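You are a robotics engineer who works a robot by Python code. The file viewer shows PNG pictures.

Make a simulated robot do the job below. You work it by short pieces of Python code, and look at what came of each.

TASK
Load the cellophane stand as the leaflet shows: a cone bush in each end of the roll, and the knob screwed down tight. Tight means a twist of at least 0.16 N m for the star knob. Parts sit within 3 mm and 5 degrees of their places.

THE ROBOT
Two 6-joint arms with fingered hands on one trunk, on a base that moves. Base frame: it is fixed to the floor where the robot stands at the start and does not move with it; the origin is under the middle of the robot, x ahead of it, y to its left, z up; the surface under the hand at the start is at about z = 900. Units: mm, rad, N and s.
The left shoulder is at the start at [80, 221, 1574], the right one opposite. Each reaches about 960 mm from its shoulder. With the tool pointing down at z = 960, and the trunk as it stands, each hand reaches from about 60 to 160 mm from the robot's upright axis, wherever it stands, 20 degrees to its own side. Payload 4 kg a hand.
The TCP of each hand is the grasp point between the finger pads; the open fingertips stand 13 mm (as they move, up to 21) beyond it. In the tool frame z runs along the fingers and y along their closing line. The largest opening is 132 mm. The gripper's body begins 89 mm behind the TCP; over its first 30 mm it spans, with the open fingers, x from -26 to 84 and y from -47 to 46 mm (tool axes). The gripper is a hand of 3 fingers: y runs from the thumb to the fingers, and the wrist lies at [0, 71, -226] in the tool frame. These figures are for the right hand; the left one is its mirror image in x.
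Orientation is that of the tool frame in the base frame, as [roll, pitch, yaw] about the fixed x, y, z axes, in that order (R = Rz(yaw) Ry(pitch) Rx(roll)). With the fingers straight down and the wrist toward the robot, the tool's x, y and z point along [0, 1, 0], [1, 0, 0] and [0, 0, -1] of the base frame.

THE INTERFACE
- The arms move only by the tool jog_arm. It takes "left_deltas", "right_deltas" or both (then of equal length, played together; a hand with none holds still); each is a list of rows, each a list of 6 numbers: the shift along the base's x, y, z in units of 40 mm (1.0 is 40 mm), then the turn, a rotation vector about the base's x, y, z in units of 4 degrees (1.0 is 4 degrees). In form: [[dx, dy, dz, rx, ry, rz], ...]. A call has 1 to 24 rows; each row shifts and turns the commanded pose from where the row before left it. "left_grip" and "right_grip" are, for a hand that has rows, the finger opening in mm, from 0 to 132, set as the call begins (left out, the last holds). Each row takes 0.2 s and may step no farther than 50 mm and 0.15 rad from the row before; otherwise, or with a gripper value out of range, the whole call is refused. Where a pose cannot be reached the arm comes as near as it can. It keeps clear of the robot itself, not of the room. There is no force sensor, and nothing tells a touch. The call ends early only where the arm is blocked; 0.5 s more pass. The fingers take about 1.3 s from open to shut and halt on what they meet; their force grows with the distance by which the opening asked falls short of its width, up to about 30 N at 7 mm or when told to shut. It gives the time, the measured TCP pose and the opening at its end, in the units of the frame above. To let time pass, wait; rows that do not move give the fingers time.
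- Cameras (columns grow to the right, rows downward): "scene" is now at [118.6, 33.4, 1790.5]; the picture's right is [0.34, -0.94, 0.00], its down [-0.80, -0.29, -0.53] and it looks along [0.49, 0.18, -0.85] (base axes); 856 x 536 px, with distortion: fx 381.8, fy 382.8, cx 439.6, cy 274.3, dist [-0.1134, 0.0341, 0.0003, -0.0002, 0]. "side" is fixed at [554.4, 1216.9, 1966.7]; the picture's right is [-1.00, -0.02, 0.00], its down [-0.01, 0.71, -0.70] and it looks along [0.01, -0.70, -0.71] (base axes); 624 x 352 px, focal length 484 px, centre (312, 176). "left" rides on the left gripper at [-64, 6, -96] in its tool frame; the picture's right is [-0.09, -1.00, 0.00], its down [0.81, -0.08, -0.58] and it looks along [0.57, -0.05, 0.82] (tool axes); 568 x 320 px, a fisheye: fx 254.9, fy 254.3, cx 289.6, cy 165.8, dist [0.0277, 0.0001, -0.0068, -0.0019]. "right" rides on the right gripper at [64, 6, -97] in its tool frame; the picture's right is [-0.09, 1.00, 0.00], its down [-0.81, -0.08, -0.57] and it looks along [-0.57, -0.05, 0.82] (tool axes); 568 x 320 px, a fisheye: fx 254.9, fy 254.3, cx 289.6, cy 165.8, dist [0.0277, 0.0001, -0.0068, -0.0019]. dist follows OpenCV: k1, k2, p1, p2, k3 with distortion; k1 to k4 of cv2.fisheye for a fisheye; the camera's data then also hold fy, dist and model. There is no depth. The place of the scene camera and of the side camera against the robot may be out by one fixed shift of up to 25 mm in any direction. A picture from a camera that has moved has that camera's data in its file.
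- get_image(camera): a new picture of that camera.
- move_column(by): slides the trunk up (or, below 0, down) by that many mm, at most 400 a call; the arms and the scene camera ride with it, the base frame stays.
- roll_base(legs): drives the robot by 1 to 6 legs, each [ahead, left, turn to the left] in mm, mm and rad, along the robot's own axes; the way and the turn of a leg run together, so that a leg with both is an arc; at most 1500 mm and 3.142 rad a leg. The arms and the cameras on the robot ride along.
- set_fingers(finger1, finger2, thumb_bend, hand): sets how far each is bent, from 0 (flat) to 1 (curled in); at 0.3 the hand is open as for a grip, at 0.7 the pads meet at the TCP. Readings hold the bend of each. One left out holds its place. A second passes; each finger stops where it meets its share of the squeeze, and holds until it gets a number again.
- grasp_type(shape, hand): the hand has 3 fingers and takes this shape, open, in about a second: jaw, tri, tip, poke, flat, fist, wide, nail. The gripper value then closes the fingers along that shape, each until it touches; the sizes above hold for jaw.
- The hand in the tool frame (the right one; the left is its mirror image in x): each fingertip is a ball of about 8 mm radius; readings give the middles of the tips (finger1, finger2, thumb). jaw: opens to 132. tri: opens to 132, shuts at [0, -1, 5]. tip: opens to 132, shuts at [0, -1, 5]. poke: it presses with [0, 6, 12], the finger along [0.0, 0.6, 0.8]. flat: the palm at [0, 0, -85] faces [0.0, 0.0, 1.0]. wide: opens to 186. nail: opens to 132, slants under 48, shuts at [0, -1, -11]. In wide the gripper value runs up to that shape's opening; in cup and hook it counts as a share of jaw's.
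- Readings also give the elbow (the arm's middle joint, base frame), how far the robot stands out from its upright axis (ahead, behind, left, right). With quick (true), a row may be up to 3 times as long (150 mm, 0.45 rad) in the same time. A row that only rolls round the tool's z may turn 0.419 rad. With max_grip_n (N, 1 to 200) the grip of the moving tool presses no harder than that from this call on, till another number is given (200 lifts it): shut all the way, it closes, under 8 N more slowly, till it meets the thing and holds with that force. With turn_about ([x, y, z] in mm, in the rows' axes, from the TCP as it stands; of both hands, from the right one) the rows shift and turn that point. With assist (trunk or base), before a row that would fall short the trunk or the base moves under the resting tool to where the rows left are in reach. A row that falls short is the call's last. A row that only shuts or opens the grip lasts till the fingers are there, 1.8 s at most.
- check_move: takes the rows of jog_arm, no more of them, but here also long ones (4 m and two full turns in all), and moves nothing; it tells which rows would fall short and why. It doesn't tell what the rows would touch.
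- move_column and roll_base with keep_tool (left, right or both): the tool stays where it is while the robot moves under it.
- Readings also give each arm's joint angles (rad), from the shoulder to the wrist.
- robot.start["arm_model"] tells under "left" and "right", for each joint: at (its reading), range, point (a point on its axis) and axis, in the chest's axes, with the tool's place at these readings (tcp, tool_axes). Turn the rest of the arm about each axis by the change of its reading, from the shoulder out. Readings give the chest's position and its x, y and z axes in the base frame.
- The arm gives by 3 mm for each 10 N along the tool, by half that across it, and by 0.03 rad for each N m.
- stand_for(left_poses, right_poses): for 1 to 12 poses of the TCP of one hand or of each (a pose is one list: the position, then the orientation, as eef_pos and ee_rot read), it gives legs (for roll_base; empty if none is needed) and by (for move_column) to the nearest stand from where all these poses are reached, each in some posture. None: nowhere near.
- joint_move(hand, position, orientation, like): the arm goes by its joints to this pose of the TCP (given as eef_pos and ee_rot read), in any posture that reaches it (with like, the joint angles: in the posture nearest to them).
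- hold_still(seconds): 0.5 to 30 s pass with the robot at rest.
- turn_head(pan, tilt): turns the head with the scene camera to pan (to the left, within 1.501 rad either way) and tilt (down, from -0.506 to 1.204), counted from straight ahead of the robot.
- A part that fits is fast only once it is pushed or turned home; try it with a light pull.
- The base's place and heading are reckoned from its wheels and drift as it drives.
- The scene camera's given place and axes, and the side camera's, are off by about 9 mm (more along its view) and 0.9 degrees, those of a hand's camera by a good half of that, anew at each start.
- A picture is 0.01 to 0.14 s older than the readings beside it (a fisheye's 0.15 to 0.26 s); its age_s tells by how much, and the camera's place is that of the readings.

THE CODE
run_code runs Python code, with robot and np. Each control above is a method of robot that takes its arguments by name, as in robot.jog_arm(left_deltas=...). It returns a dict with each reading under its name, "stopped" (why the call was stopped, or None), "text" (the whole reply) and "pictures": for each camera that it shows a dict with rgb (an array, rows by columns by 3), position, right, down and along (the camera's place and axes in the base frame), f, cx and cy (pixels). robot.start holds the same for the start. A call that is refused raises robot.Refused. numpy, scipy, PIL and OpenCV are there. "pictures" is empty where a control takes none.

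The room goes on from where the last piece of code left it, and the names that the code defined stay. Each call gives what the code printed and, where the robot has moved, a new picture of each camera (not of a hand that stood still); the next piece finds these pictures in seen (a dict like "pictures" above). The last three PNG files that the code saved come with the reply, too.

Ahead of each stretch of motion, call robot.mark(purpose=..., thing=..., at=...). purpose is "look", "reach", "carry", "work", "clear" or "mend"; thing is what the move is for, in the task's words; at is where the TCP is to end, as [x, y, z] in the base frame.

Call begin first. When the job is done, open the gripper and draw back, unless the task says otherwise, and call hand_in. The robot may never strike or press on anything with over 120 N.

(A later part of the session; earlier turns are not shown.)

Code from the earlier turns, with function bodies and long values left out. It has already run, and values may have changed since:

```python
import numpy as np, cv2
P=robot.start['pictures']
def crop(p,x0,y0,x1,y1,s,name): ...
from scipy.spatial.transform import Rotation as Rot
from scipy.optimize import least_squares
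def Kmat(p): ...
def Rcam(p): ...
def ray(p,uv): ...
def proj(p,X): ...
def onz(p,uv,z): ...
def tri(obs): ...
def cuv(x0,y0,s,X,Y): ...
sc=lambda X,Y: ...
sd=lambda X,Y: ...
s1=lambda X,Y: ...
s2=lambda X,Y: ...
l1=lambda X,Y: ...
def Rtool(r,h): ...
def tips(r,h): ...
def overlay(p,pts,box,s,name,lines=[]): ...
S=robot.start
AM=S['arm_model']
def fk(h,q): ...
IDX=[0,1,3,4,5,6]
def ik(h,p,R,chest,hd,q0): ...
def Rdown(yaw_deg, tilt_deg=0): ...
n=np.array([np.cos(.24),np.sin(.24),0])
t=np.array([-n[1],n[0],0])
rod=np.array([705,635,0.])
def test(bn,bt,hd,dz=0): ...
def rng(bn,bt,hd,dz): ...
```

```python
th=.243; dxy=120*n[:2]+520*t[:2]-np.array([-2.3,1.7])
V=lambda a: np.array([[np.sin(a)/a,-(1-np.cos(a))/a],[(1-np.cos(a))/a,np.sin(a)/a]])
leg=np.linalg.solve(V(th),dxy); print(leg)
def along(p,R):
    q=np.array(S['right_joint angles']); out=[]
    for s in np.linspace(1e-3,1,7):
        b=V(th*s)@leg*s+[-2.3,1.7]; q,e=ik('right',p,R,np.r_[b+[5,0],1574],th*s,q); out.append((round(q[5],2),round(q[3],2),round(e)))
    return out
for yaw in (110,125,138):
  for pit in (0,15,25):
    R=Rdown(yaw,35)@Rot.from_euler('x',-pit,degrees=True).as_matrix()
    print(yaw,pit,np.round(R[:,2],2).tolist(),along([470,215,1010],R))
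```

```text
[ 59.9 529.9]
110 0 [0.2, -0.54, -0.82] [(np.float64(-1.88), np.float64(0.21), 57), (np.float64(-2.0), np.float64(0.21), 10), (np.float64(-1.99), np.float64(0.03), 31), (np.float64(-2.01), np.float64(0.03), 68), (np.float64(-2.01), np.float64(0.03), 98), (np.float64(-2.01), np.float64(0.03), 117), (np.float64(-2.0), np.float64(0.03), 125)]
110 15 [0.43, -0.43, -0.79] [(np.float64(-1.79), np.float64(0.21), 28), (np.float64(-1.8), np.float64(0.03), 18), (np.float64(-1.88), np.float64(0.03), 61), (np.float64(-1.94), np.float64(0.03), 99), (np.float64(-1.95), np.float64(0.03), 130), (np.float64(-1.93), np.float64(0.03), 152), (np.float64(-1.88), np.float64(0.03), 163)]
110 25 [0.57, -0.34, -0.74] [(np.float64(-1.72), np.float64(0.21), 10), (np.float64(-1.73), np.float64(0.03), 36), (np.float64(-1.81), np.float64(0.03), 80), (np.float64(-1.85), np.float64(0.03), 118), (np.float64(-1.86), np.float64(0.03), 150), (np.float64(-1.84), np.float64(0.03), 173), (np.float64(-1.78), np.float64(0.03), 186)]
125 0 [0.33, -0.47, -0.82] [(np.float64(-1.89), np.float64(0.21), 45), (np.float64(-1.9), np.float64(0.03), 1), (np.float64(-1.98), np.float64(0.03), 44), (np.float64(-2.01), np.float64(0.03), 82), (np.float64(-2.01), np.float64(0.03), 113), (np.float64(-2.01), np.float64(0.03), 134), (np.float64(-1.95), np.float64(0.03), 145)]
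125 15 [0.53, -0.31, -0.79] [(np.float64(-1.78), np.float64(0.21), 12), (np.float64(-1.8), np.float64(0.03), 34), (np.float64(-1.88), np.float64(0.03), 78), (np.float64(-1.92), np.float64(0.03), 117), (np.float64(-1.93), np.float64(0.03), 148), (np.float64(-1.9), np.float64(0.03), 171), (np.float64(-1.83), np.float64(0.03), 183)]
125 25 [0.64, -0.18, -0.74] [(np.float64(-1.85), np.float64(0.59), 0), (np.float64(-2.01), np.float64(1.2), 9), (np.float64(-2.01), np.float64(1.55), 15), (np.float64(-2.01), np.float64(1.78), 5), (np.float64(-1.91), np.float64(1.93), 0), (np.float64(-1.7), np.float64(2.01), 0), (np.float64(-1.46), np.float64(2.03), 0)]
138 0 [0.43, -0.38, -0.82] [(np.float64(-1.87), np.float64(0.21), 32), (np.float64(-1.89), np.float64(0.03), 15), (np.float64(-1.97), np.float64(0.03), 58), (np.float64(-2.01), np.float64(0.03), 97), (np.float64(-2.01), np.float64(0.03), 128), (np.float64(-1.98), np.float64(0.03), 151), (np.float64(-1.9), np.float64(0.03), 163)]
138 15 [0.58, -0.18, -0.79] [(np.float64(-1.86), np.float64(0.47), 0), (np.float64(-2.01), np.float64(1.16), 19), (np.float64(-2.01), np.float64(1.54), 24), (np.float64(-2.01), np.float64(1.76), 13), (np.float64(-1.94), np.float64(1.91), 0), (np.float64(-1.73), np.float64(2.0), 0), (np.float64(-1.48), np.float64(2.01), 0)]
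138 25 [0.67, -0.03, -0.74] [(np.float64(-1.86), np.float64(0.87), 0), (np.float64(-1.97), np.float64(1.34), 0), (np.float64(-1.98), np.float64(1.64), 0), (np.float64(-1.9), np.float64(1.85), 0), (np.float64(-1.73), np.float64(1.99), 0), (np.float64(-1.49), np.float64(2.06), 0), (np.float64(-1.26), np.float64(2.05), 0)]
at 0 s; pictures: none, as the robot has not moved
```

```python
from scipy.spatial.transform import Slerp
from scipy.ndimage import gaussian_filter1d
last=S
def pose(h,r=None):
    r=r or last; return np.array(r[h+'_eef_pos'],float),Rtool(r,h)
def path(h,wps,step=40,rstep=7.,smooth=25,ease=True,start=None):
    p0,R0=start or pose(h); ps=[p0]+[np.array(w[0],float) for w in wps]; Rs=[R0]
    for w in wps: Rs.append(Rs[-1] if w[1] is None else w[1])
    seg=[max(np.linalg.norm(ps[i+1]-ps[i])/step,np.degrees(Rot.from_matrix(Rs[i+1]@Rs[i].T).magnitude())/rstep,1e-3) for i in range(len(wps))]
    T=np.r_[0,np.cumsum(seg)]; N=400; tt=np.linspace(0,T[-1],N)
    Pp=np.c_[[np.interp(tt,T,np.array(ps)[:,k]) for k in range(3)]].T
    Q=Slerp(T,Rot.from_matrix(np.array(Rs)))(np.clip(tt,0,T[-1])).as_quat()
    for i in range(1,N):
        if Q[i]@Q[i-1]<0: Q[i]*=-1
    if smooth and len(wps)>1:
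        sg=smooth/step/(T[-1]/N)
        def sm(A):
            E=np.r_[2*A[0]-A[:0:-1],A,2*A[-1]-A[-2::-1]]; return gaussian_filter1d(E,sg,axis=0)[N-1:2*N-1]
        Pp=sm(Pp);Q=sm(Q)
    m=int(np.ceil(T[-1]+(1 if ease else 0))); w=np.ones(m)
    if ease and m>2: w[0]=w[-1]=.5
    s=np.r_[0,np.cumsum(w)]/w.sum()*(N-1)
    Pk=np.c_[[np.interp(s,np.arange(N),Pp[:,k]) for k in range(3)]].T
    Rk=Rot.from_quat(np.c_[[np.interp(s,np.arange(N),Q[:,k]) for k in range(4)]].T)
    rows=[list(map(float,np.r_[(Pk[i+1]-Pk[i])/40,np.degrees((Rk[i+1]*Rk[i].inv()).as_rotvec())/4])) for i in range(m)]
    return rows
def show(r,hs=('right',)):
    for h in hs: print(h,np.round(r[h+'_eef_pos'],1),np.round(np.degrees(r[h+'_ee_rot']),1),'w',r[h+'_gripper_width'],'q',r[h+'_joint angles'])
    print('t',r['time_s'],'stopped',r['stopped'],'base',r['robot x, y, heading'],'chest',r['chest position'])
def jog(h,rows,grip=None,**kw):
    global last
    a={h+'_deltas':rows}
    if grip is not None: a[h+'_grip']=grip
    last=robot.jog_arm(**a,**kw); show(last,(h,)); return last
def chk(h,rows):
    r=robot.check_move(**{h+'_deltas':rows}); print(len(rows),'rows:',r['text'][:600])
RA=Rdown(138,35)@Rot.from_euler('x',-29,degrees=True).as_matrix()
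pA=np.array([455,215,1020.])
def along(p,R):
    q=np.array([-.7,.6,0,1,.4,-1.8,.5]); out=[]
    for s in np.linspace(1e-3,1,7):
        b=V(th*s)@leg*s+[-2.3,1.7]; q,e=ik('right',p,R,np.r_[b+[5,0],1574],th*s,q); print(np.round(q[IDX],2).tolist(),round(e,1))
along(pA,RA)
rows=path('right',[(pA,RA)],step=30,rstep=7)
chk('right',rows)
```

```text
[-1.11, 0.48, 1.05, -0.54, -1.88, 0.25] 0.0
[-1.01, 0.21, 1.45, -0.58, -1.96, 0.13] 0.0
[-0.88, -0.02, 1.73, -0.61, -1.95, 0.02] 0.0
[-0.68, -0.23, 1.94, -0.63, -1.86, -0.11] 0.0
[-0.38, -0.4, 2.07, -0.64, -1.67, -0.3] 0.0
[0.07, -0.5, 2.13, -0.6, -1.4, -0.61] 0.0
[0.57, -0.46, 2.11, -0.45, -1.18, -1.03] 0.0
12 rows: right hand would fall short: row 2, 4 (row 2: joint 5 at its end (1 is at the shoulder); short by 14.0 mm and 0.122 rad; another posture of the arm reaches the last pose; with assist the robot looks for a place from which the rows are in reach)
right fingertips at the last pose, as now bent (base frame): [[477.0, 281.0, 1039.0], [492.0, 268.0, 1053.0], [428.0, 150.0, 988.0]]
at 0 s; pictures: scene, side
```

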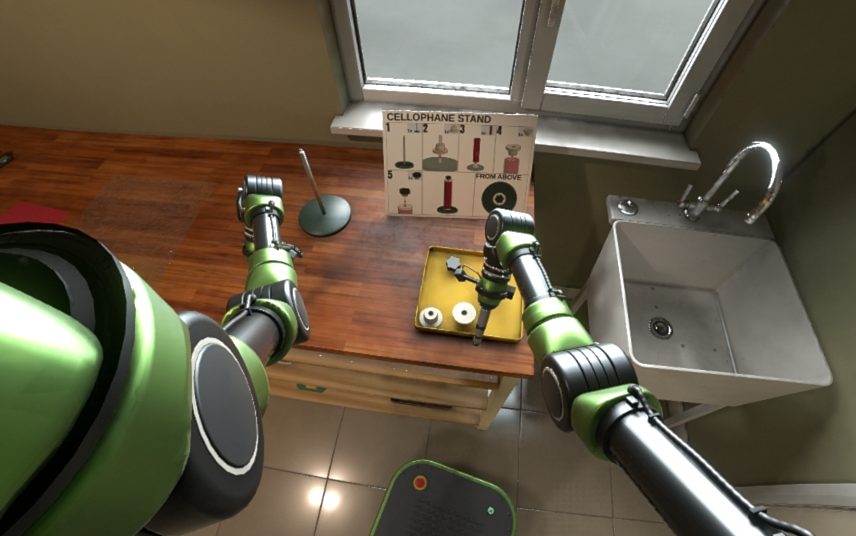

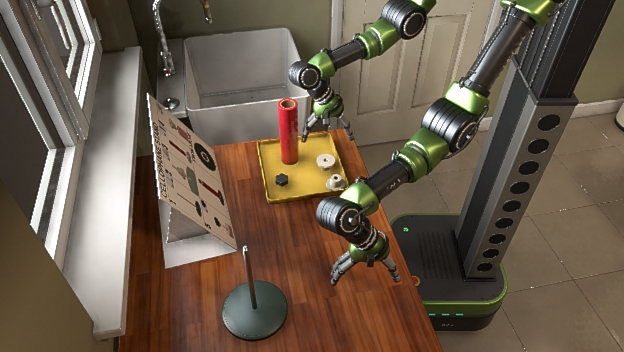

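```python
def chest(r=None):
    r=r or last; return np.array(r['chest position'],float),np.array(r['chest axes'],float).T
def jpath(h,p,R,qg=None,k=6,dip=0.):
    ch,C=chest(); hd=np.arctan2(C[1,0],C[0,0]); C=Rot.from_euler('z',hd).as_matrix()
    q0=np.array(last[h+'_joint angles']); p0,R0=pose(h)
    q0,_=ik(h,p0,R0,ch,hd,q0)
    q1,e=ik(h,p,R,ch,hd,q0 if qg is None else qg); w=[]
    for s in np.linspace(0,1,k+1)[1:-1]:
        q=q0+(q1-q0)*s; q[5]+=dip*np.sin(np.pi*s); a,B,_=fk(h,q); w.append((ch+C@a,C@B))
    return w+[(np.array(p,float),R)]
RA=Rdown(138,35)@Rot.from_euler('x',-31,degrees=True).as_matrix()
pA=np.array([495,220,1020.])
along(pA,RA)
w=jpath('right',pA,RA,dip=.06)
for p,R in w: print(p,p+R@[12,82,0],p+R@[-12,82,0],p+R@[0,71,-226],p+R@[0,-80,10])
rows=path('right',w,step=30,rstep=7,smooth=10)
chk('right',rows)
```

```text
[-1.05, 0.54, 0.95, -0.56, -1.78, 0.22] 0.0
[-0.94, 0.26, 1.38, -0.6, -1.87, 0.08] 0.0
[-0.8, 0.03, 1.67, -0.62, -1.86, -0.04] 0.0
[-0.6, -0.16, 1.87, -0.63, -1.77, -0.18] 0.0
[-0.3, -0.32, 2.0, -0.63, -1.61, -0.37] 0.0
[0.1, -0.4, 2.06, -0.57, -1.39, -0.66] 0.0
[0.53, -0.37, 2.04, -0.43, -1.21, -1.02] 0.0
[528.1 102.3 978.2] [606.7 126.  989. ] [610.  102.3 990.5] [ 564.1  122.6 1211.5] [451.2  90.3 957.1]
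[529.8 124.9 976.2] [601.6 161.1 996.1] [608.1 138.2 999.6] [ 528.3  159.5 1210.5] [459.4 100.2 945.5]
[527.9 148.7 980.2] [ 589.8  197.1 1006.7] [ 599.4  175.8 1012.3] [ 489.5  192.7 1209.8] [467.2 111.4 942.6]
[521.4 172.8 989.3] [ 571.   232.1 1019.1] [ 583.1  213.1 1027.4] [ 448.1  221.8 1209.2] [472.6 123.9 947.8]
[ 510.3  196.5 1002.8] [ 546.2  264.8 1032.8] [ 560.   248.6 1043.8] [ 404.7  246.6 1208.8] [474.8 137.8 960.3]
[ 495.  220. 1020.] [ 516.7  295.  1047.7] [ 531.3  281.9 1061.5] [ 359.7  267.1 1208.6] [473.8 153.8 979.2]
12 rows: every row is in reach
right fingertips at the last pose, as now bent (base frame): [[516.0, 286.0, 1041.0], [531.0, 273.0, 1055.0], [470.0, 155.0, 986.0]]
at 0 s; pictures: scene, side
```

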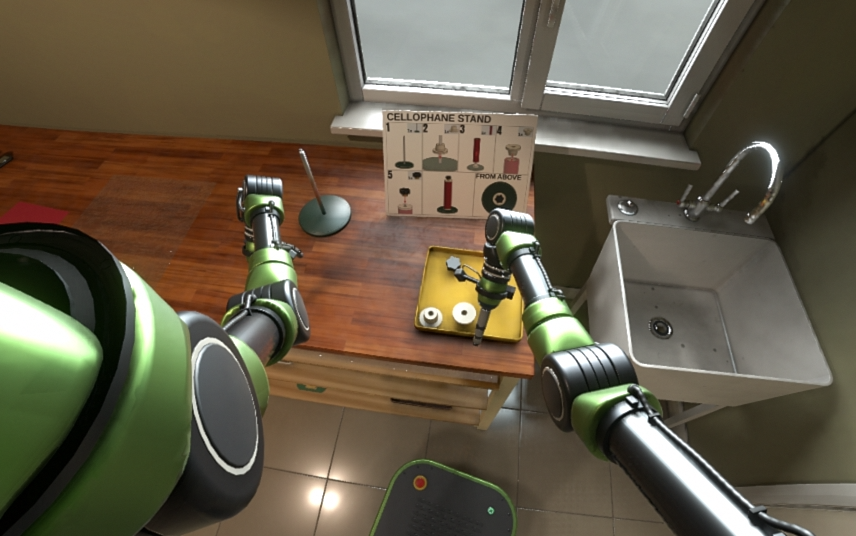

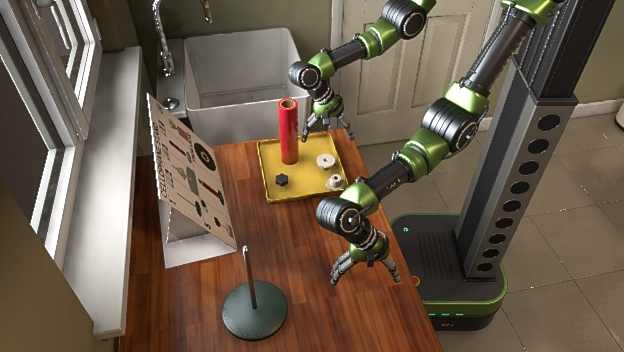

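```python
p0,_=pose('right')
w2=[(p0+(pA-p0)*(i+1)/6,R) for i,(p,R) in enumerate(w)]
rows=path('right',w2,step=30,rstep=7,smooth=10)
r=robot.check_move(right_deltas=rows); print(r['text'][:200])
obs=[dict(r=S,pics=P)]
def snap(cams=('right','scene','side')):
    pics={c:robot.get_image(camera=c)['pictures'][c] for c in cams}
    obs.append(dict(r=last,pics=pics)); print('obs',len(obs)-1); return pics
if 'every row' in r['text']:
    robot.mark(purpose='reach',thing='lower cone bush',at=list(pA))
    jog('right',rows,grip=48)
    snap()
```

```text
every row is in reach
right fingertips at the last pose, as now bent (base frame): [[516.0, 286.0, 1042.0], [531.0, 273.0, 1055.0], [470.0, 155.0, 986.0]]
right [ 495.5  218.3 1021. ] [149.3  35.  138.4] w 47.9 q [-1.049, 0.515, 0.0, 1.005, -0.565, -1.801, 0.204]
t 3.0 stopped None base [-2.3, 1.7, -0.003] chest [3.4, 3.9, 1573.8]
obs 1
at 3 s; pictures: scene, right, side
```

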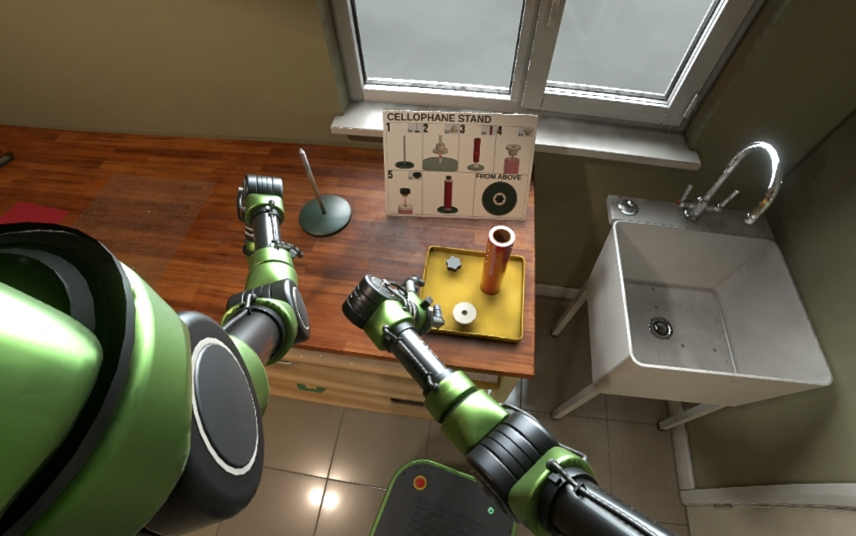

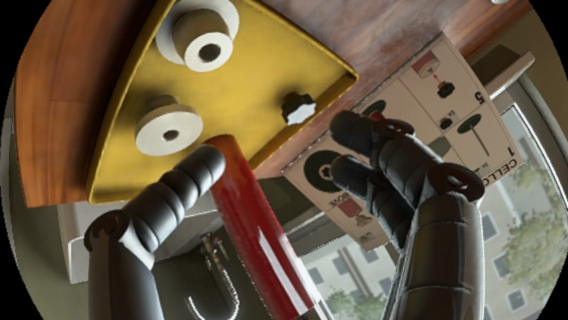

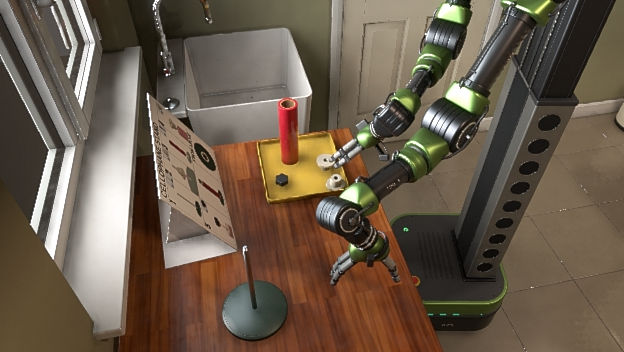

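```python
robot.mark(purpose='reach',thing='lower cone bush',at=list(pA))
last=robot.roll_base(legs=[[float(leg[0]),float(leg[1]),th]],keep_tool='right')
show(last,('right','left')); print(last['text'][:300])
pc=snap(('right','scene','side','left'))
```

```text
right [ 492.2  205.9 1021.8] [149.   34.7 137.3] w 47.9 q [0.55, -0.37, 0.0, 2.051, -0.412, -1.204, -1.042]
left [ 294.1 1204.4  984.8] [-179.9    0.1  102.8] w 132.0 q [0.712, 0.56, 0.0, 0.935, -0.483, -2.012, -0.806]
t 14.0 stopped None base [-2.1, 524.9, 0.226] chest [-0.7, 529.3, 1574.5]
time_s: 14.0
left_eef_pos: [294.1, 1204.4, 984.8]
left_ee_rot: [-3.14, 0.001, 1.795]
left_gripper_width: 132.0
left_shape: jaw
left_bend: [0.3, 0.3, 0.3]
left_fingertips: [[-12.4, 74.8, 4.0], [12.5, 73.5, 5.7], [0.3, -75.4, 3.6]]
left_joint angles: [0.712, 0.56, 0.0, 0.935, -0.483, -2.012, -0.806]
l
obs 2
at 14 s; pictures: scene, right, left, side
```

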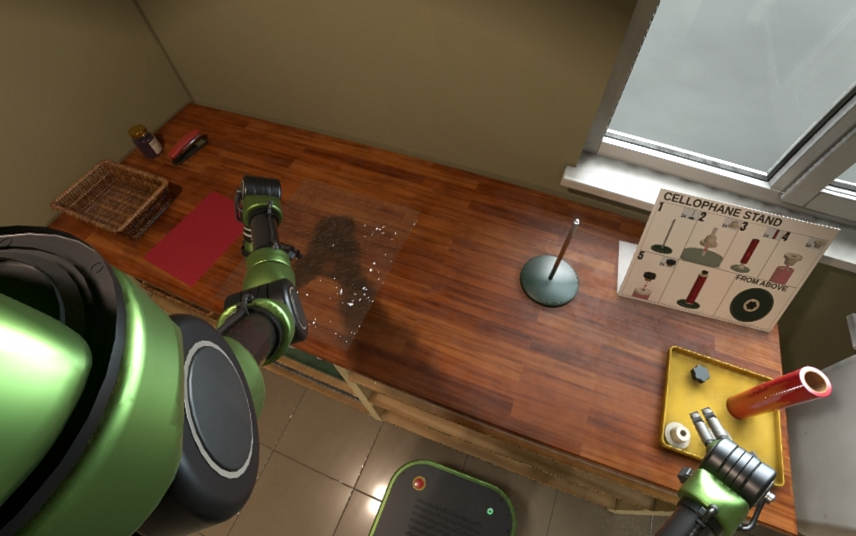

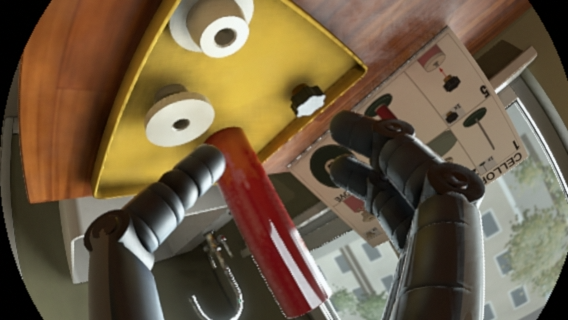

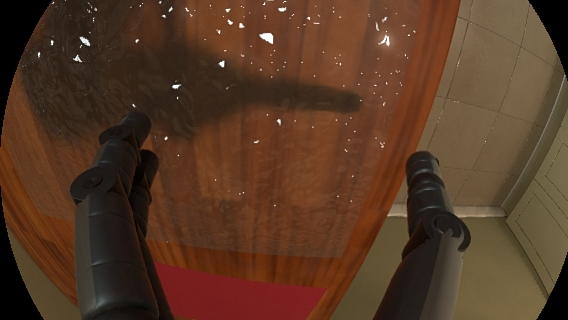

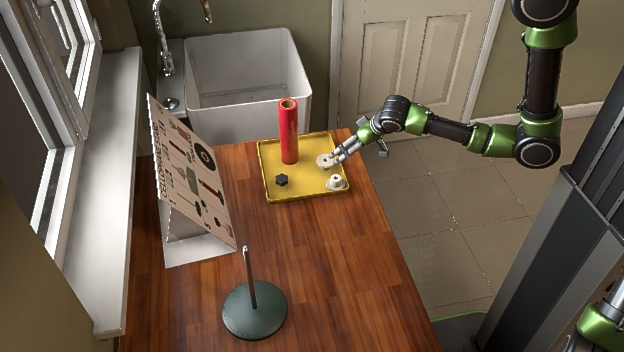

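```python
crop(obs[1]['pics']['right'],110,0,390,210,4.5,'a.png')
crop(obs[2]['pics']['right'],110,0,390,210,4.5,'b.png')
crop(obs[2]['pics']['scene'],650,335,850,485,6,'c.png')
print(last['right_fingertips'],obs[1]['r']['right_fingertips'])
```

```text
[[12.1, 33.1, 4.7], [-12.0, 32.1, 5.5], [-0.5, -32.6, 3.2]] [[12.1, 33.1, 4.7], [-12.0, 32.1, 5.5], [-0.5, -32.6, 3.2]]
at 14 s; pictures: a.png, b.png, c.png
```

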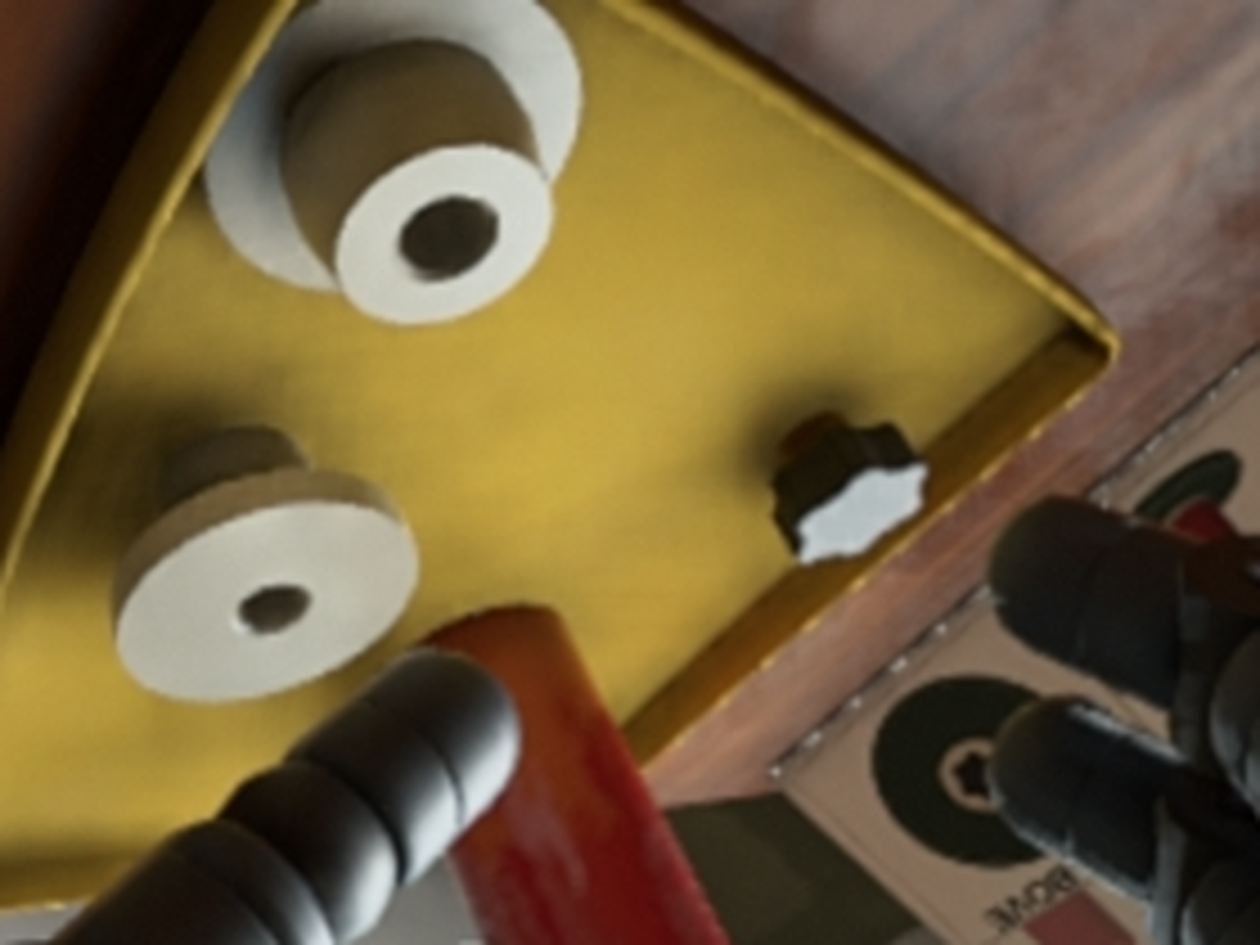

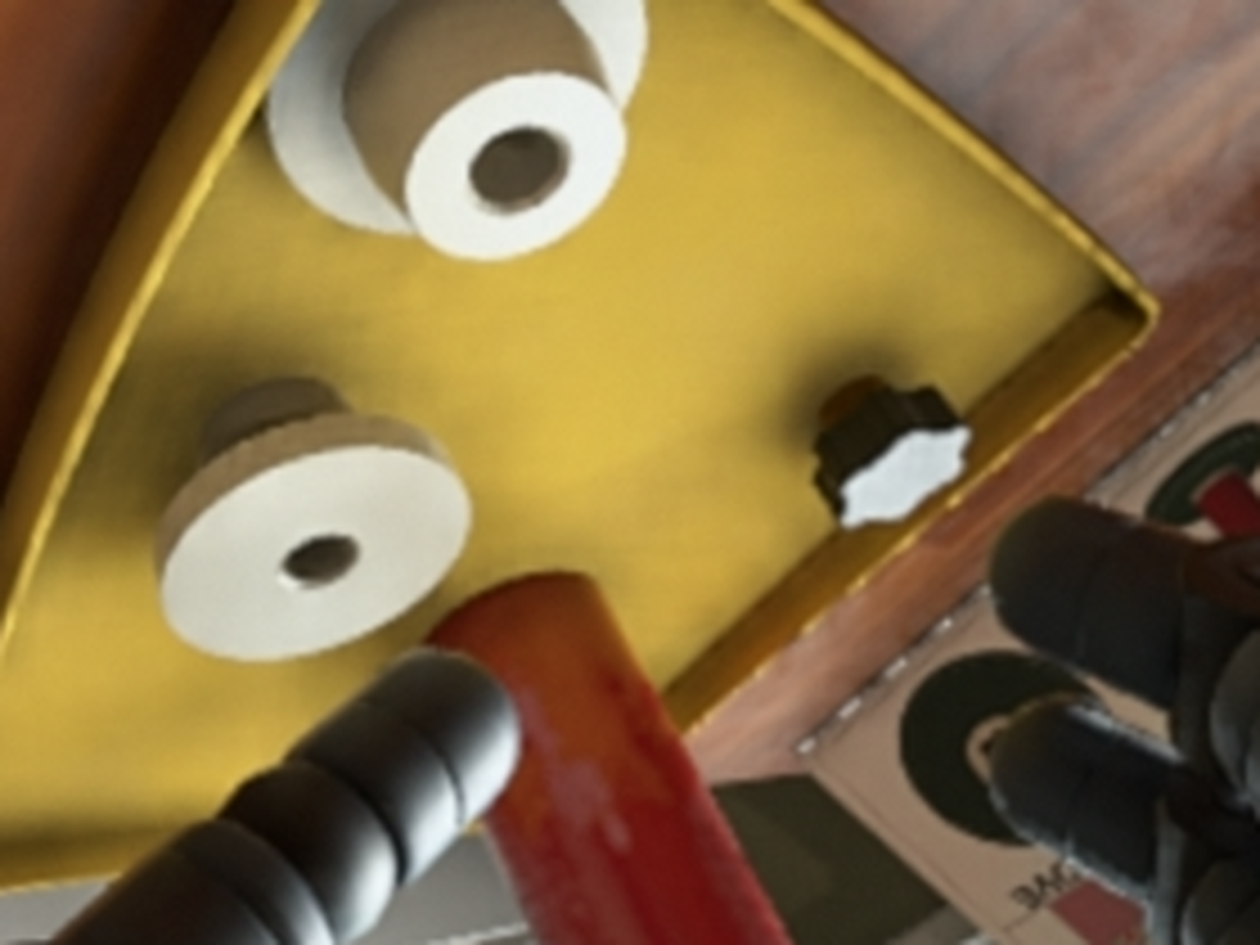

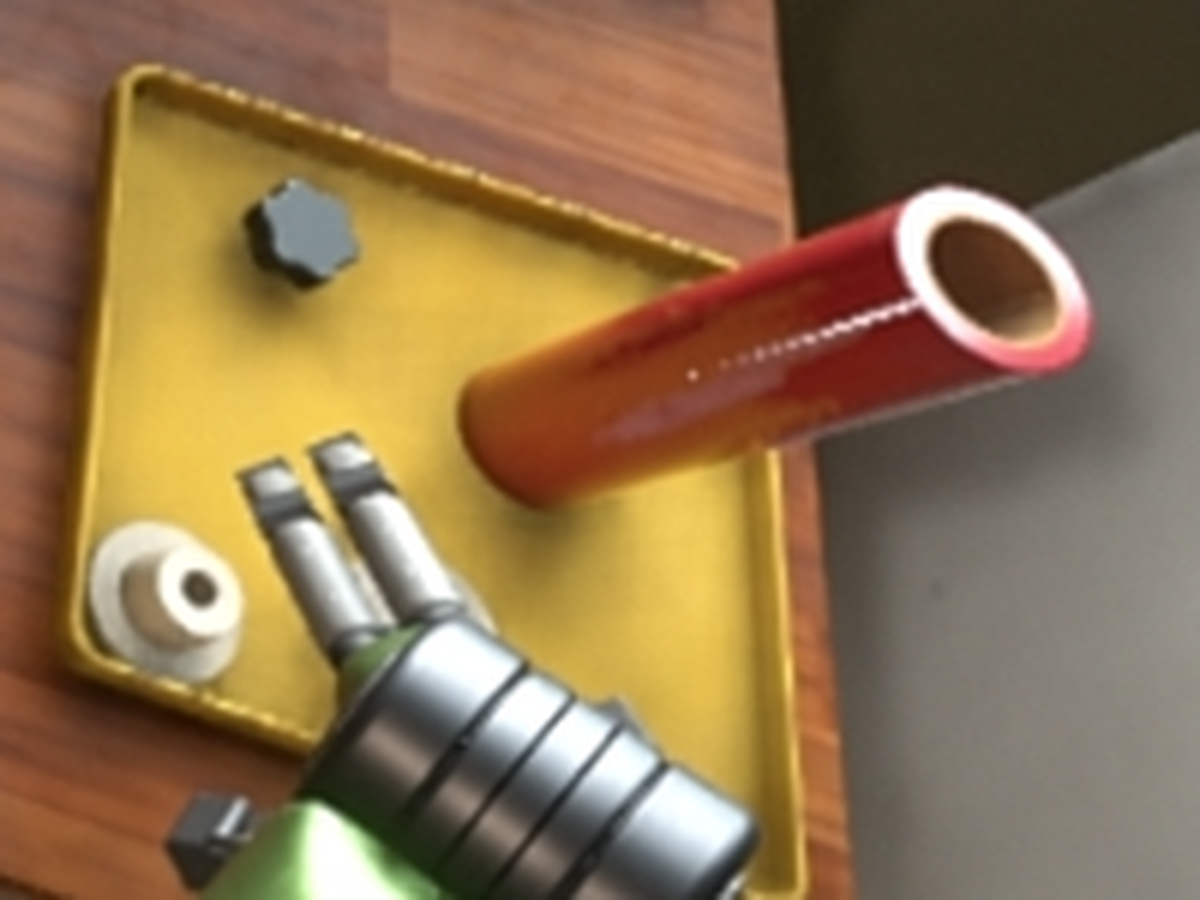

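```python
crop(obs[0]['pics']['right'],100,90,500,220,3.2,'a.png')
crop(obs[2]['pics']['scene'],505,205,610,315,9,'b.png')
crop(obs[1]['pics']['scene'],410,215,540,350,7,'c.png')
PO=[] # (obs, cam, name, uv, sigma)
def add(i,c,name,uv,sg=.5): PO.append((i,c,name,np.array(uv,float),sg))
c1=lambda X,Y:cuv(110,0,4.5,X,Y); c2=lambda X,Y:cuv(650,335,6,X,Y)
add(0,'scene','b1',sc(246,665));add(0,'side','b1',sd(767,741));add(1,'right','b1',c1(447,238),1);add(2,'right','b1',c1(518,170),1);add(2,'scene','b1',c2(199,588))
add(0,'scene','b2',sc(514,661));add(0,'side','b2',sd(687,602));add(1,'right','b2',c1(272,611),1);add(2,'right','b2',c1(319,562),1);add(0,'right','b2',cuv(200,0,3.5,276,85),1)
add(0,'scene','kn',sc(428,260));add(0,'side','kn',sd(336,745));add(1,'right','kn',c1(862,513),1);add(2,'right','kn',c1(904,477),1);add(2,'scene','kn',c2(311,229))
add(0,'scene','tc',sc(240,135),1);add(0,'side','tc',sd(228,920),1);add(1,'right','tc',c1(1113,343),1.5);add(2,'right','tc',c1(1155,309),1.5);add(2,'scene','tc',c2(133,72),1)
add(0,'side','rt',sd(383,152));add(2,'scene','rt',c2(993,278))
add(0,'scene','foot',s1(396,704),.7);add(0,'side','foot',s2(446,653),.7)
add(0,'scene','top',s1(187,130),.7);add(0,'side','top',s2(360,103),.7)
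TO=[(2,'right',2,c1(445,722),1.),(2,'right',0,c1(1062,567),1.),(2,'right',1,c1(1052,762),1.)]
```

```text
at 14 s; pictures: a.png, b.png, c.png
```

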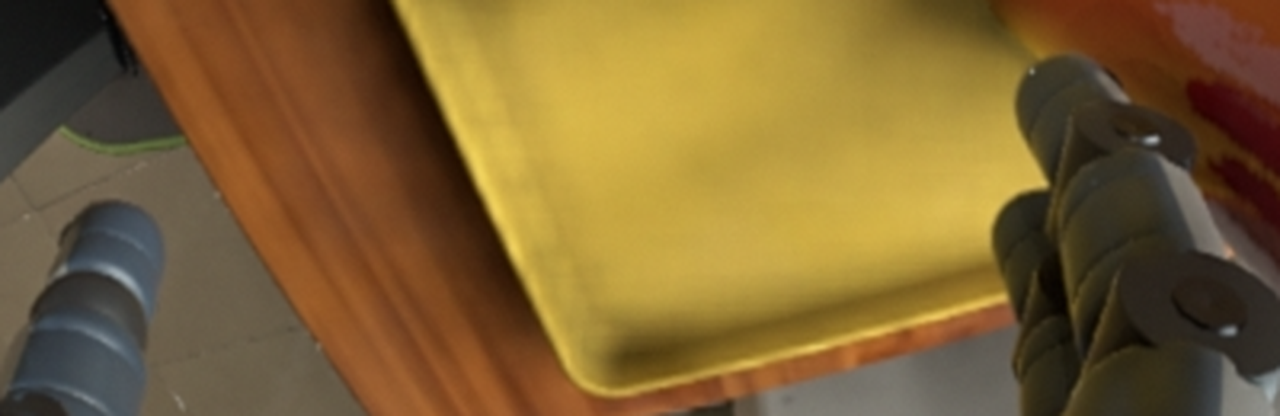

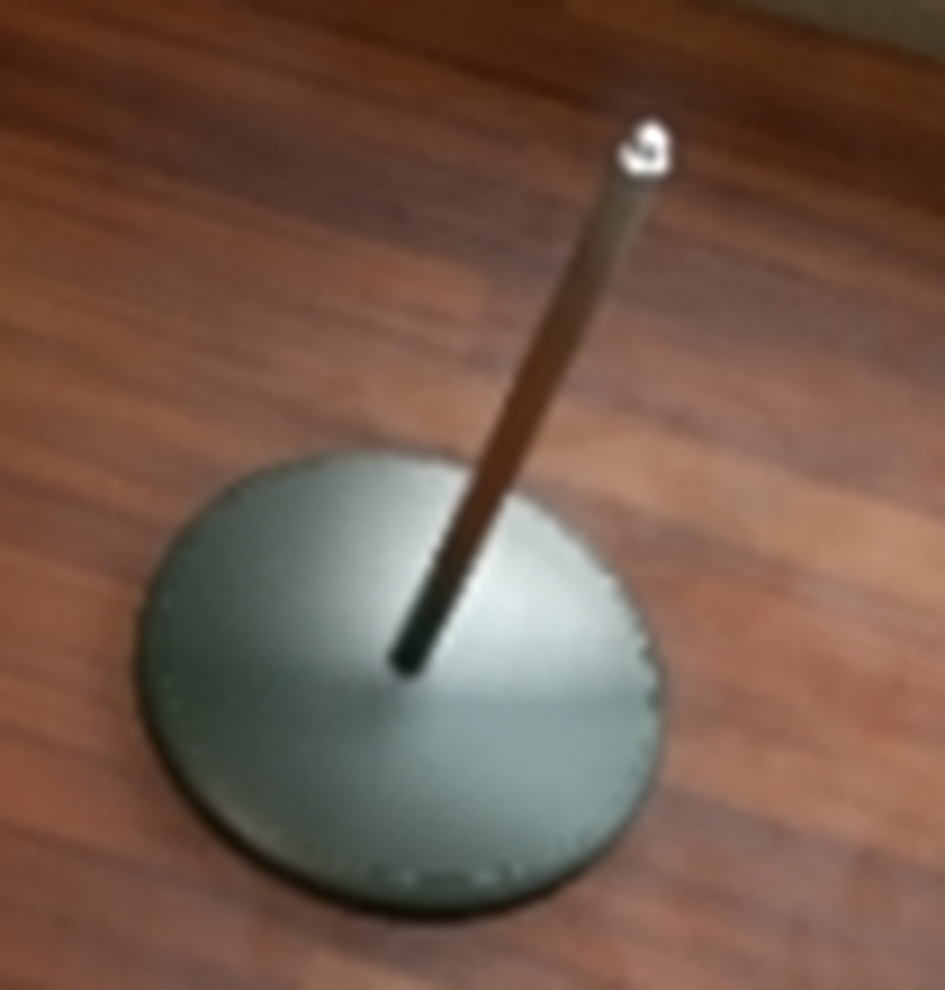

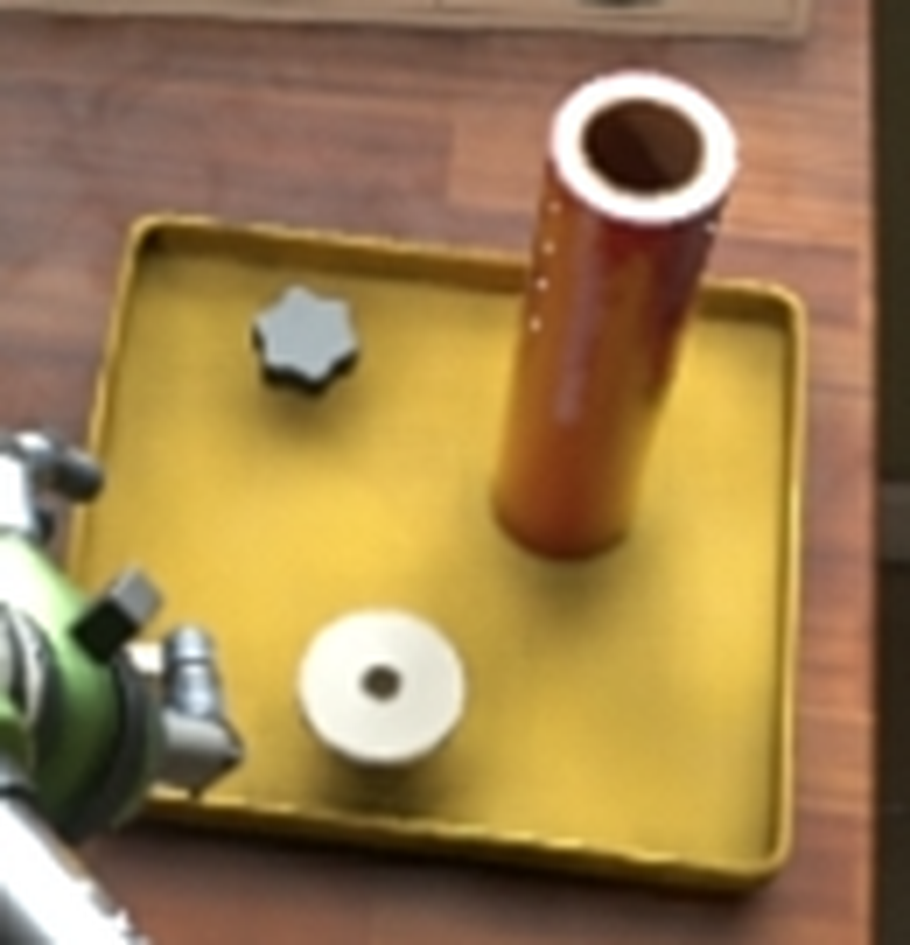

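```python
c3=lambda X,Y:cuv(100,90,3.2,X,Y); c4=lambda X,Y:cuv(505,205,9,X,Y); c5=lambda X,Y:cuv(410,215,7,X,Y)
TO+=[(0,'right',2,c3(114,249),1.),(0,'right',0,c3(1066,105),1.),(0,'right',1,c3(1037,236),1.5)]
add(2,'scene','foot',c4(407,660),.7);add(2,'scene','top',c4(651,133),.7)
add(1,'scene','rt',c5(643,146));add(1,'scene','kn',c5(306,334));add(1,'scene','b2',c5(381,682));add(1,'scene','tc2',c5(782,866),1)
add(0,'right','tc2',c3(594,387),1.5);add(0,'side','tc2',sd(708,380),1);add(2,'scene','tc2',c2(800,890),1.5)
add(0,'left','foot',l1(200,507),1.5)
# fingertips in the side camera (start picture)
c6=lambda X,Y:cuv(280,90,5,X,Y)
TW=[(0,'side','right',0,c6(120,248),1.),(0,'side','right',2,c6(356,239),1.),(0,'side','left',1,c6(267,961),1.5),(0,'side','left',2,c6(585,944),1.5),(0,'scene','right',2,sc(615,893),1.),(1,'scene','right',2,c5(187,650),1.5)]
CO=[] # circle edges: (obs,cam,circle name,uv array,sigma)
CIR={} # name -> (point name, dz0, r0)
CAMS=['right','left','scene','side']
SOL={}
def corr(p,c,i,X):
    d=X['cam_'+c]; R=Rcam(p); q=dict(p); pos=p['position']+d[:3]@R; R2=Rot.from_rotvec(d[3:]/1000).as_matrix()@R
    if c!='side' and i<2:
        o=X['odo']; Q=Rot.from_euler('z',o[2]/1000).as_matrix(); pos=Q@pos+[o[0],o[1],0]; R2=R2@Q.T
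    q['position']=pos;q['right'],q['down'],q['along']=R2; return q
def cam(i,c): return corr(obs[i]['pics'][c],c,i,SOL)
def ba(verbose=True):
    global SOL
    X0={'cam_'+c:np.zeros(6) for c in CAMS}; X0['odo']=np.zeros(3)
    for nm in sorted({o[2] for o in PO}):
        X0[nm]=tri([(obs[o[0]]['pics'][o[1]],o[3]) for o in PO if o[2]==nm])[0]
    for k,(pn,dz,r0) in CIR.items(): X0['c_'+k]=np.array([dz or 0.,r0])
    for k in X0:
        if k in SOL: X0[k]=SOL[k]
    keys=list(X0); ix=np.r_[0,np.cumsum([len(X0[k]) for k in keys])]
    un=lambda x:{k:x[ix[j]:ix[j+1]] for j,k in enumerate(keys)}
    def res(x,lab=None):
        X=un(x); r=[]; cc={}
        def C(i,c):
            if (i,c) not in cc: cc[i,c]=corr(obs[i]['pics'][c],c,i,X)
            return cc[i,c]
        def put(name,v,sg):
            r.append(np.ravel(v)/sg)
            if lab is not None: lab.append((name,v))
        for i,c,nm,uv,sg in PO: put((i,c,nm),proj(C(i,c),X[nm])-uv,sg)
        for i,c,h,k,uv,sg in TW+[(i,h,h,k,uv,sg) for i,h,k,uv,sg in TO]:
            T=tips(obs[i]['r'],h)[k]
            if i<2: o=X['odo']; T=Rot.from_euler('z',o[2]/1000).apply(T)+[o[0],o[1],0]
            put((i,c,h,k),proj(C(i,c),T)-uv,sg)
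        for i,c,k,uv,sg in CO:
            pn=CIR[k][0]; dz,rad=X['c_'+k]; ce=X[pn]+[0,0,dz]; p=C(i,c); W=onz(p,uv,ce[2]); d=W-ce; nr=np.linalg.norm(d,axis=1)
            e=(nr-rad)*p['f']/np.linalg.norm(ce-p['position']); r.append(e/(sg*np.sqrt(len(e)/4)))
            if lab is not None: lab.append(((i,c,k),np.array([e.mean(),e.std()])))
        for k,(pn,dz,r0) in CIR.items():
            if dz is None: r.append(X['c_'+k][:1]/.01)
        for c in CAMS: r.append(X['cam_'+c]/(np.array([3,3,4,6,6,6.]) if c in('right','left') else np.array([14,14,16,11,11,11.])))
        r.append(X['odo']/[10,10,15])
        r.append((X['top']-X['foot'])[:2]/.5); r.append([(X['b1'][2]-X['b2'][2])/.3])
        return np.concatenate(r)
    s=least_squares(res,np.concatenate([X0[k] for k in keys]),loss='soft_l1',f_scale=1.5); SOL=un(s.x)
    sd_=un(np.sqrt(np.diag(np.linalg.pinv(s.jac.T@s.jac))))
    for k in keys: print(k,SOL[k],'+-',sd_[k])
    if verbose:
        lab=[];res(s.x,lab); print('; '.join('%s %s'%(a,b) for a,b in lab))
ba()
```

```text
cam_right [ 7.4 -1.5  2.5 -0.2 -0.7  6.1] +- [0.7 0.6 0.5 5.  4.5 3.6]
cam_left [-0.6  1.5 -1.2  1.   1.1  1.6] +- [2.9 2.4 3.1 5.9 5.6 5.8]
cam_scene [-11.7  -7.7  -2.2   3.7   5.7   7. ] +- [3.7 5.3 2.2 5.4 3.9 2.1]
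cam_side [ -8.2   7.4 -25.1  -2.2 -10.2  -8.7] +- [7.2 6.7 6.6 4.7 5.  5.2]
odo [-5.5  3.9 -6.3] +- [1.2 2.2 3.8]
b1 [495.2 213.2 938.1] +- [1.1 0.7 1. ]
b2 [525.6 135.2 938.2] +- [1.  0.8 1. ]
foot [705.2 638.2 918. ] +- [2.3 1.2 3.1]
kn [659.5 209.5 932.6] +- [1.5 1.  1.4]
rt [ 639.6   96.4 1126.4] +- [1.9 1.4 2. ]
tc [694.3 290.7 919.9] +- [2.5 1.4 2.1]
tc2 [513.8 -17.1 920.4] +- [1.7 2.4 2.8]
top [ 705.2  638.1 1164.3] +- [2.3 1.2 2.6]
(0, 'scene', 'b1') [-0.1  0. ]; (0, 'side', 'b1') [0.3 0.1]; (1, 'right', 'b1') [ 0.5 -0. ]; (2, 'right', 'b1') [-0.2  0. ]; (2, 'scene', 'b1') [0.3 0. ]; (0, 'scene', 'b2') [ 0.1 -0.2]; (0, 'side', 'b2') [-0.1 -0.3]; (1, 'right', 'b2') [ 0.2 -0.9]; (2, 'right', 'b2') [ 0.2 -0.2]; (0, 'right', 'b2') [-0.4  0.5]; (0, 'scene', 'kn') [-0.   0.2]; (0, 'side', 'kn') [-0.  -0.2]; (1, 'right', 'kn') [-0.4 -0.2]; (2, 'right', 'kn') [ 0.3 -0.2]; (2, 'scene', 'kn') [ 0.1 -0.1]; (0, 'scene', 'tc') [0.1 0.3]; (0, 'side', 'tc') [0.4 0.6]; (1, 'right', 'tc') [-0.   0.6]; (2, 'right', 'tc') [-0.3  0.5]; (2, 'scene', 'tc') [-0.4 -0.4]; (0, 'side', 'rt') [-0.  -0.3]; (2, 'scene', 'rt') [-0.1 -0.1]; (0, 'scene', 'foot') [ 0.5 -0. ]; (0, 'side', 'foot') [ 0.1 -0.2]; (0, 'scene', 'top') [-0.4 -0.3]; (0, 'side', 'top') [-0.3  0.2]; (2, 'scene', 'foot') [-0.1  0.3]; (2, 'scene', 'top') [0.  0.3]; (1, 'scene', 'rt') [0.  0.2]; (1, 'scene', 'kn') [-0.1 -0.1]; (1, 'scene', 'b2') [ 0.1 -0.1]; (1, 'scene', 'tc2') [-0.4 -0.2]; (0, 'right', 'tc2') [0.5 0.6]; (0, 'side', 'tc2') [0.  0.4]; (2, 'scene', 'tc2') [-0.6  1.6]; (0, 'left', 'foot') [-0.3  0.4]; (0, 'side', 'right', 0) [-0.  1.]; (0, 'side', 'right', 2) [0.3 0.2]; (0, 'side', 'left', 1) [0.4 0.7]; (0, 'side', 'left', 2) [-1.3  0.1]; (0, 'scene', 'right', 2) [-0.3 -0.5]; (1, 'scene', 'right', 2) [0.3 0.1]; (2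, 'right', 'right', 2) [0.1 1.3]; (2, 'right', 'right', 0) [ 1.7 -0.2]; (2, 'right', 'right', 1) [-0.1 -0.3]; (0, 'right', 'right', 2) [-0.6  0.5]; (0, 'right', 'right', 0) [-0.3 -0.9]; (0, 'right', 'right', 1) [-1.4  0.1]
at 14 s; pictures: none, as the robot has not moved
```

```python
from scipy.ndimage import map_coordinates
def circ(c,r,a0=0,a1=360,m=72,R=np.eye(3)):
    a=np.radians(np.linspace(a0,a1,m)); return np.array(c)+np.c_[r*np.cos(a),r*np.sin(a),0*a]@R.T
def edges(p,pts,win=2.5,thr=8):
    im=cv2.GaussianBlur(np.asarray(p['rgb']).astype(np.float32),(0,0),.6); uv=proj(p,pts); tg=np.gradient(uv,axis=0); nn=np.c_[tg[:,1],-tg[:,0]]; nn/=np.linalg.norm(nn,axis=1)[:,None]
    s=np.arange(-win,win+.01,.1); out=[]; H,W_=im.shape[:2]
    for u,k in zip(uv,nn):
        if not(3<u[0]<W_-4 and 3<u[1]<H-4): continue
        q=u+s[:,None]*k
        f=lambda q:np.array([map_coordinates(im[...,c],[q[:,1],q[:,0]],order=1) for c in range(3)])
        g=np.linalg.norm(f(q+.5*k)-f(q-.5*k),axis=0); g=gaussian_filter1d(g,3); j=g.argmax()
        if 0<j<len(s)-1 and g[j]>thr: out.append(q[j])
    return np.array(out)
def fitc(p,uv,z):
    W=onz(p,uv,z)[:,:2]; f=lambda x:np.linalg.norm(W-x[:2],axis=1)-x[2]
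    s=least_squares(f,np.r_[W.mean(0),20],loss='soft_l1',f_scale=.2); return s.x,np.median(np.abs(s.fun))
b1=SOL['b1'];b2=SOL['b2']
for i in (1,2):
    p=cam(i,'right')
    for nm,c,r in (('b1top',b1,15.5),('b1hole',b1,7),('b2top',b2,30),('b2hole',b2,7)):
        e=edges(p,circ(c,r),win=3); print(i,nm,len(e),fitc(p,e,c[2]))
p=cam(0,'right'); 
for nm,c,r in (('b2top',b2,30),('b2hole',b2,7)):
    e=edges(p,circ(c,r),win=3); print(0,nm,len(e),fitc(p,e,c[2]))
p=cam(1,'right')
fl=np.array([c1(*x) for x in [(580,90),(566,150),(560,25),(208,180),(240,250),(300,287)]]); cb=np.array([c1(*x) for x in [(283,150),(300,100),(350,58),(430,38),(490,62)]])
for z in (905,908,911,914): print(z,'flange',fitc(p,fl,z),'cone base',fitc(p,cb,z))
p=cam(2,'right')
rim=onz(p,[c1(*x) for x in [(305,5),(210,185),(120,370),(790,8),(1000,165)]],920); print((rim-b1)@n,(rim-b1)@t)
overlay(cam(1,'right'),[],(110,0,390,210),4.5,'a.png',[circ(b1,15.5),circ(b1-[0,0,28],30),circ(b1-[0,0,28],19.5),circ(b2,30),circ(b2-[0,0,7],30),circ(b2-[0,0,35],15.5),circ(SOL['kn'],20),circ(SOL['kn']-[0,0,14],20),circ(SOL['kn']-[0,0,30],9),circ(np.r_[SOL['rt'][:2],903],29)])
```

```text
1 b1top 72 (array([495.1, 212.8,  15.7]), np.float64(0.06769720658493128))
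1 b1hole 72 (array([495.3, 212.9,   7.3]), np.float64(0.1584665715196505))
1 b2top 72 (array([526. , 134.1,  29.5]), np.float64(0.15849238181277236))
1 b2hole 72 (array([526.2, 134.5,   7.1]), np.float64(0.23873728478593126))
2 b1top 71 (array([495.4, 213.1,  15.6]), np.float64(0.06991707907072175))
2 b1hole 72 (array([495.6, 213.2,   7.2]), np.float64(0.20037375112494926))
2 b2top 72 (array([525.8, 134.7,  29.3]), np.float64(0.14204675255900945))
2 b2hole 72 (array([525.8, 135.4,   7. ]), np.float64(0.2602928596167624))
0 b2top 46 (array([525.5, 135.1,  29.1]), np.float64(0.05178872173299531))
0 b2hole 72 (array([526.3, 135.1,   6.9]), np.float64(0.19767602338908263))
905 flange (array([501.4, 209.8,  30.8]), np.float64(0.28828315432335394)) cone base (array([500.9, 210.3,  18.8]), np.float64(0.08271282771889688))
908 flange (array([499.3, 210.7,  30.2]), np.float64(0.2831629752463751)) cone base (array([498.7, 211.2,  18.5]), np.float64(0.08199888486705476))
911 flange (array([497.1, 211.7,  29.6]), np.float64(0.27805145988483027)) cone base (array([496.6, 212.2,  18.1]), np.float64(0.08125326832604784))
914 flange (array([494.9, 212.7,  29. ]), np.float64(0.2729489927291109)) cone base (array([494.4, 213.1,  17.7]), np.float64(0.08047503771401665))
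[-31.2 -30.6 -31.2  36.2 107.8] [  4.7 -24.7 -60.   35.1  33.6]
at 14 s; pictures: a.png
```

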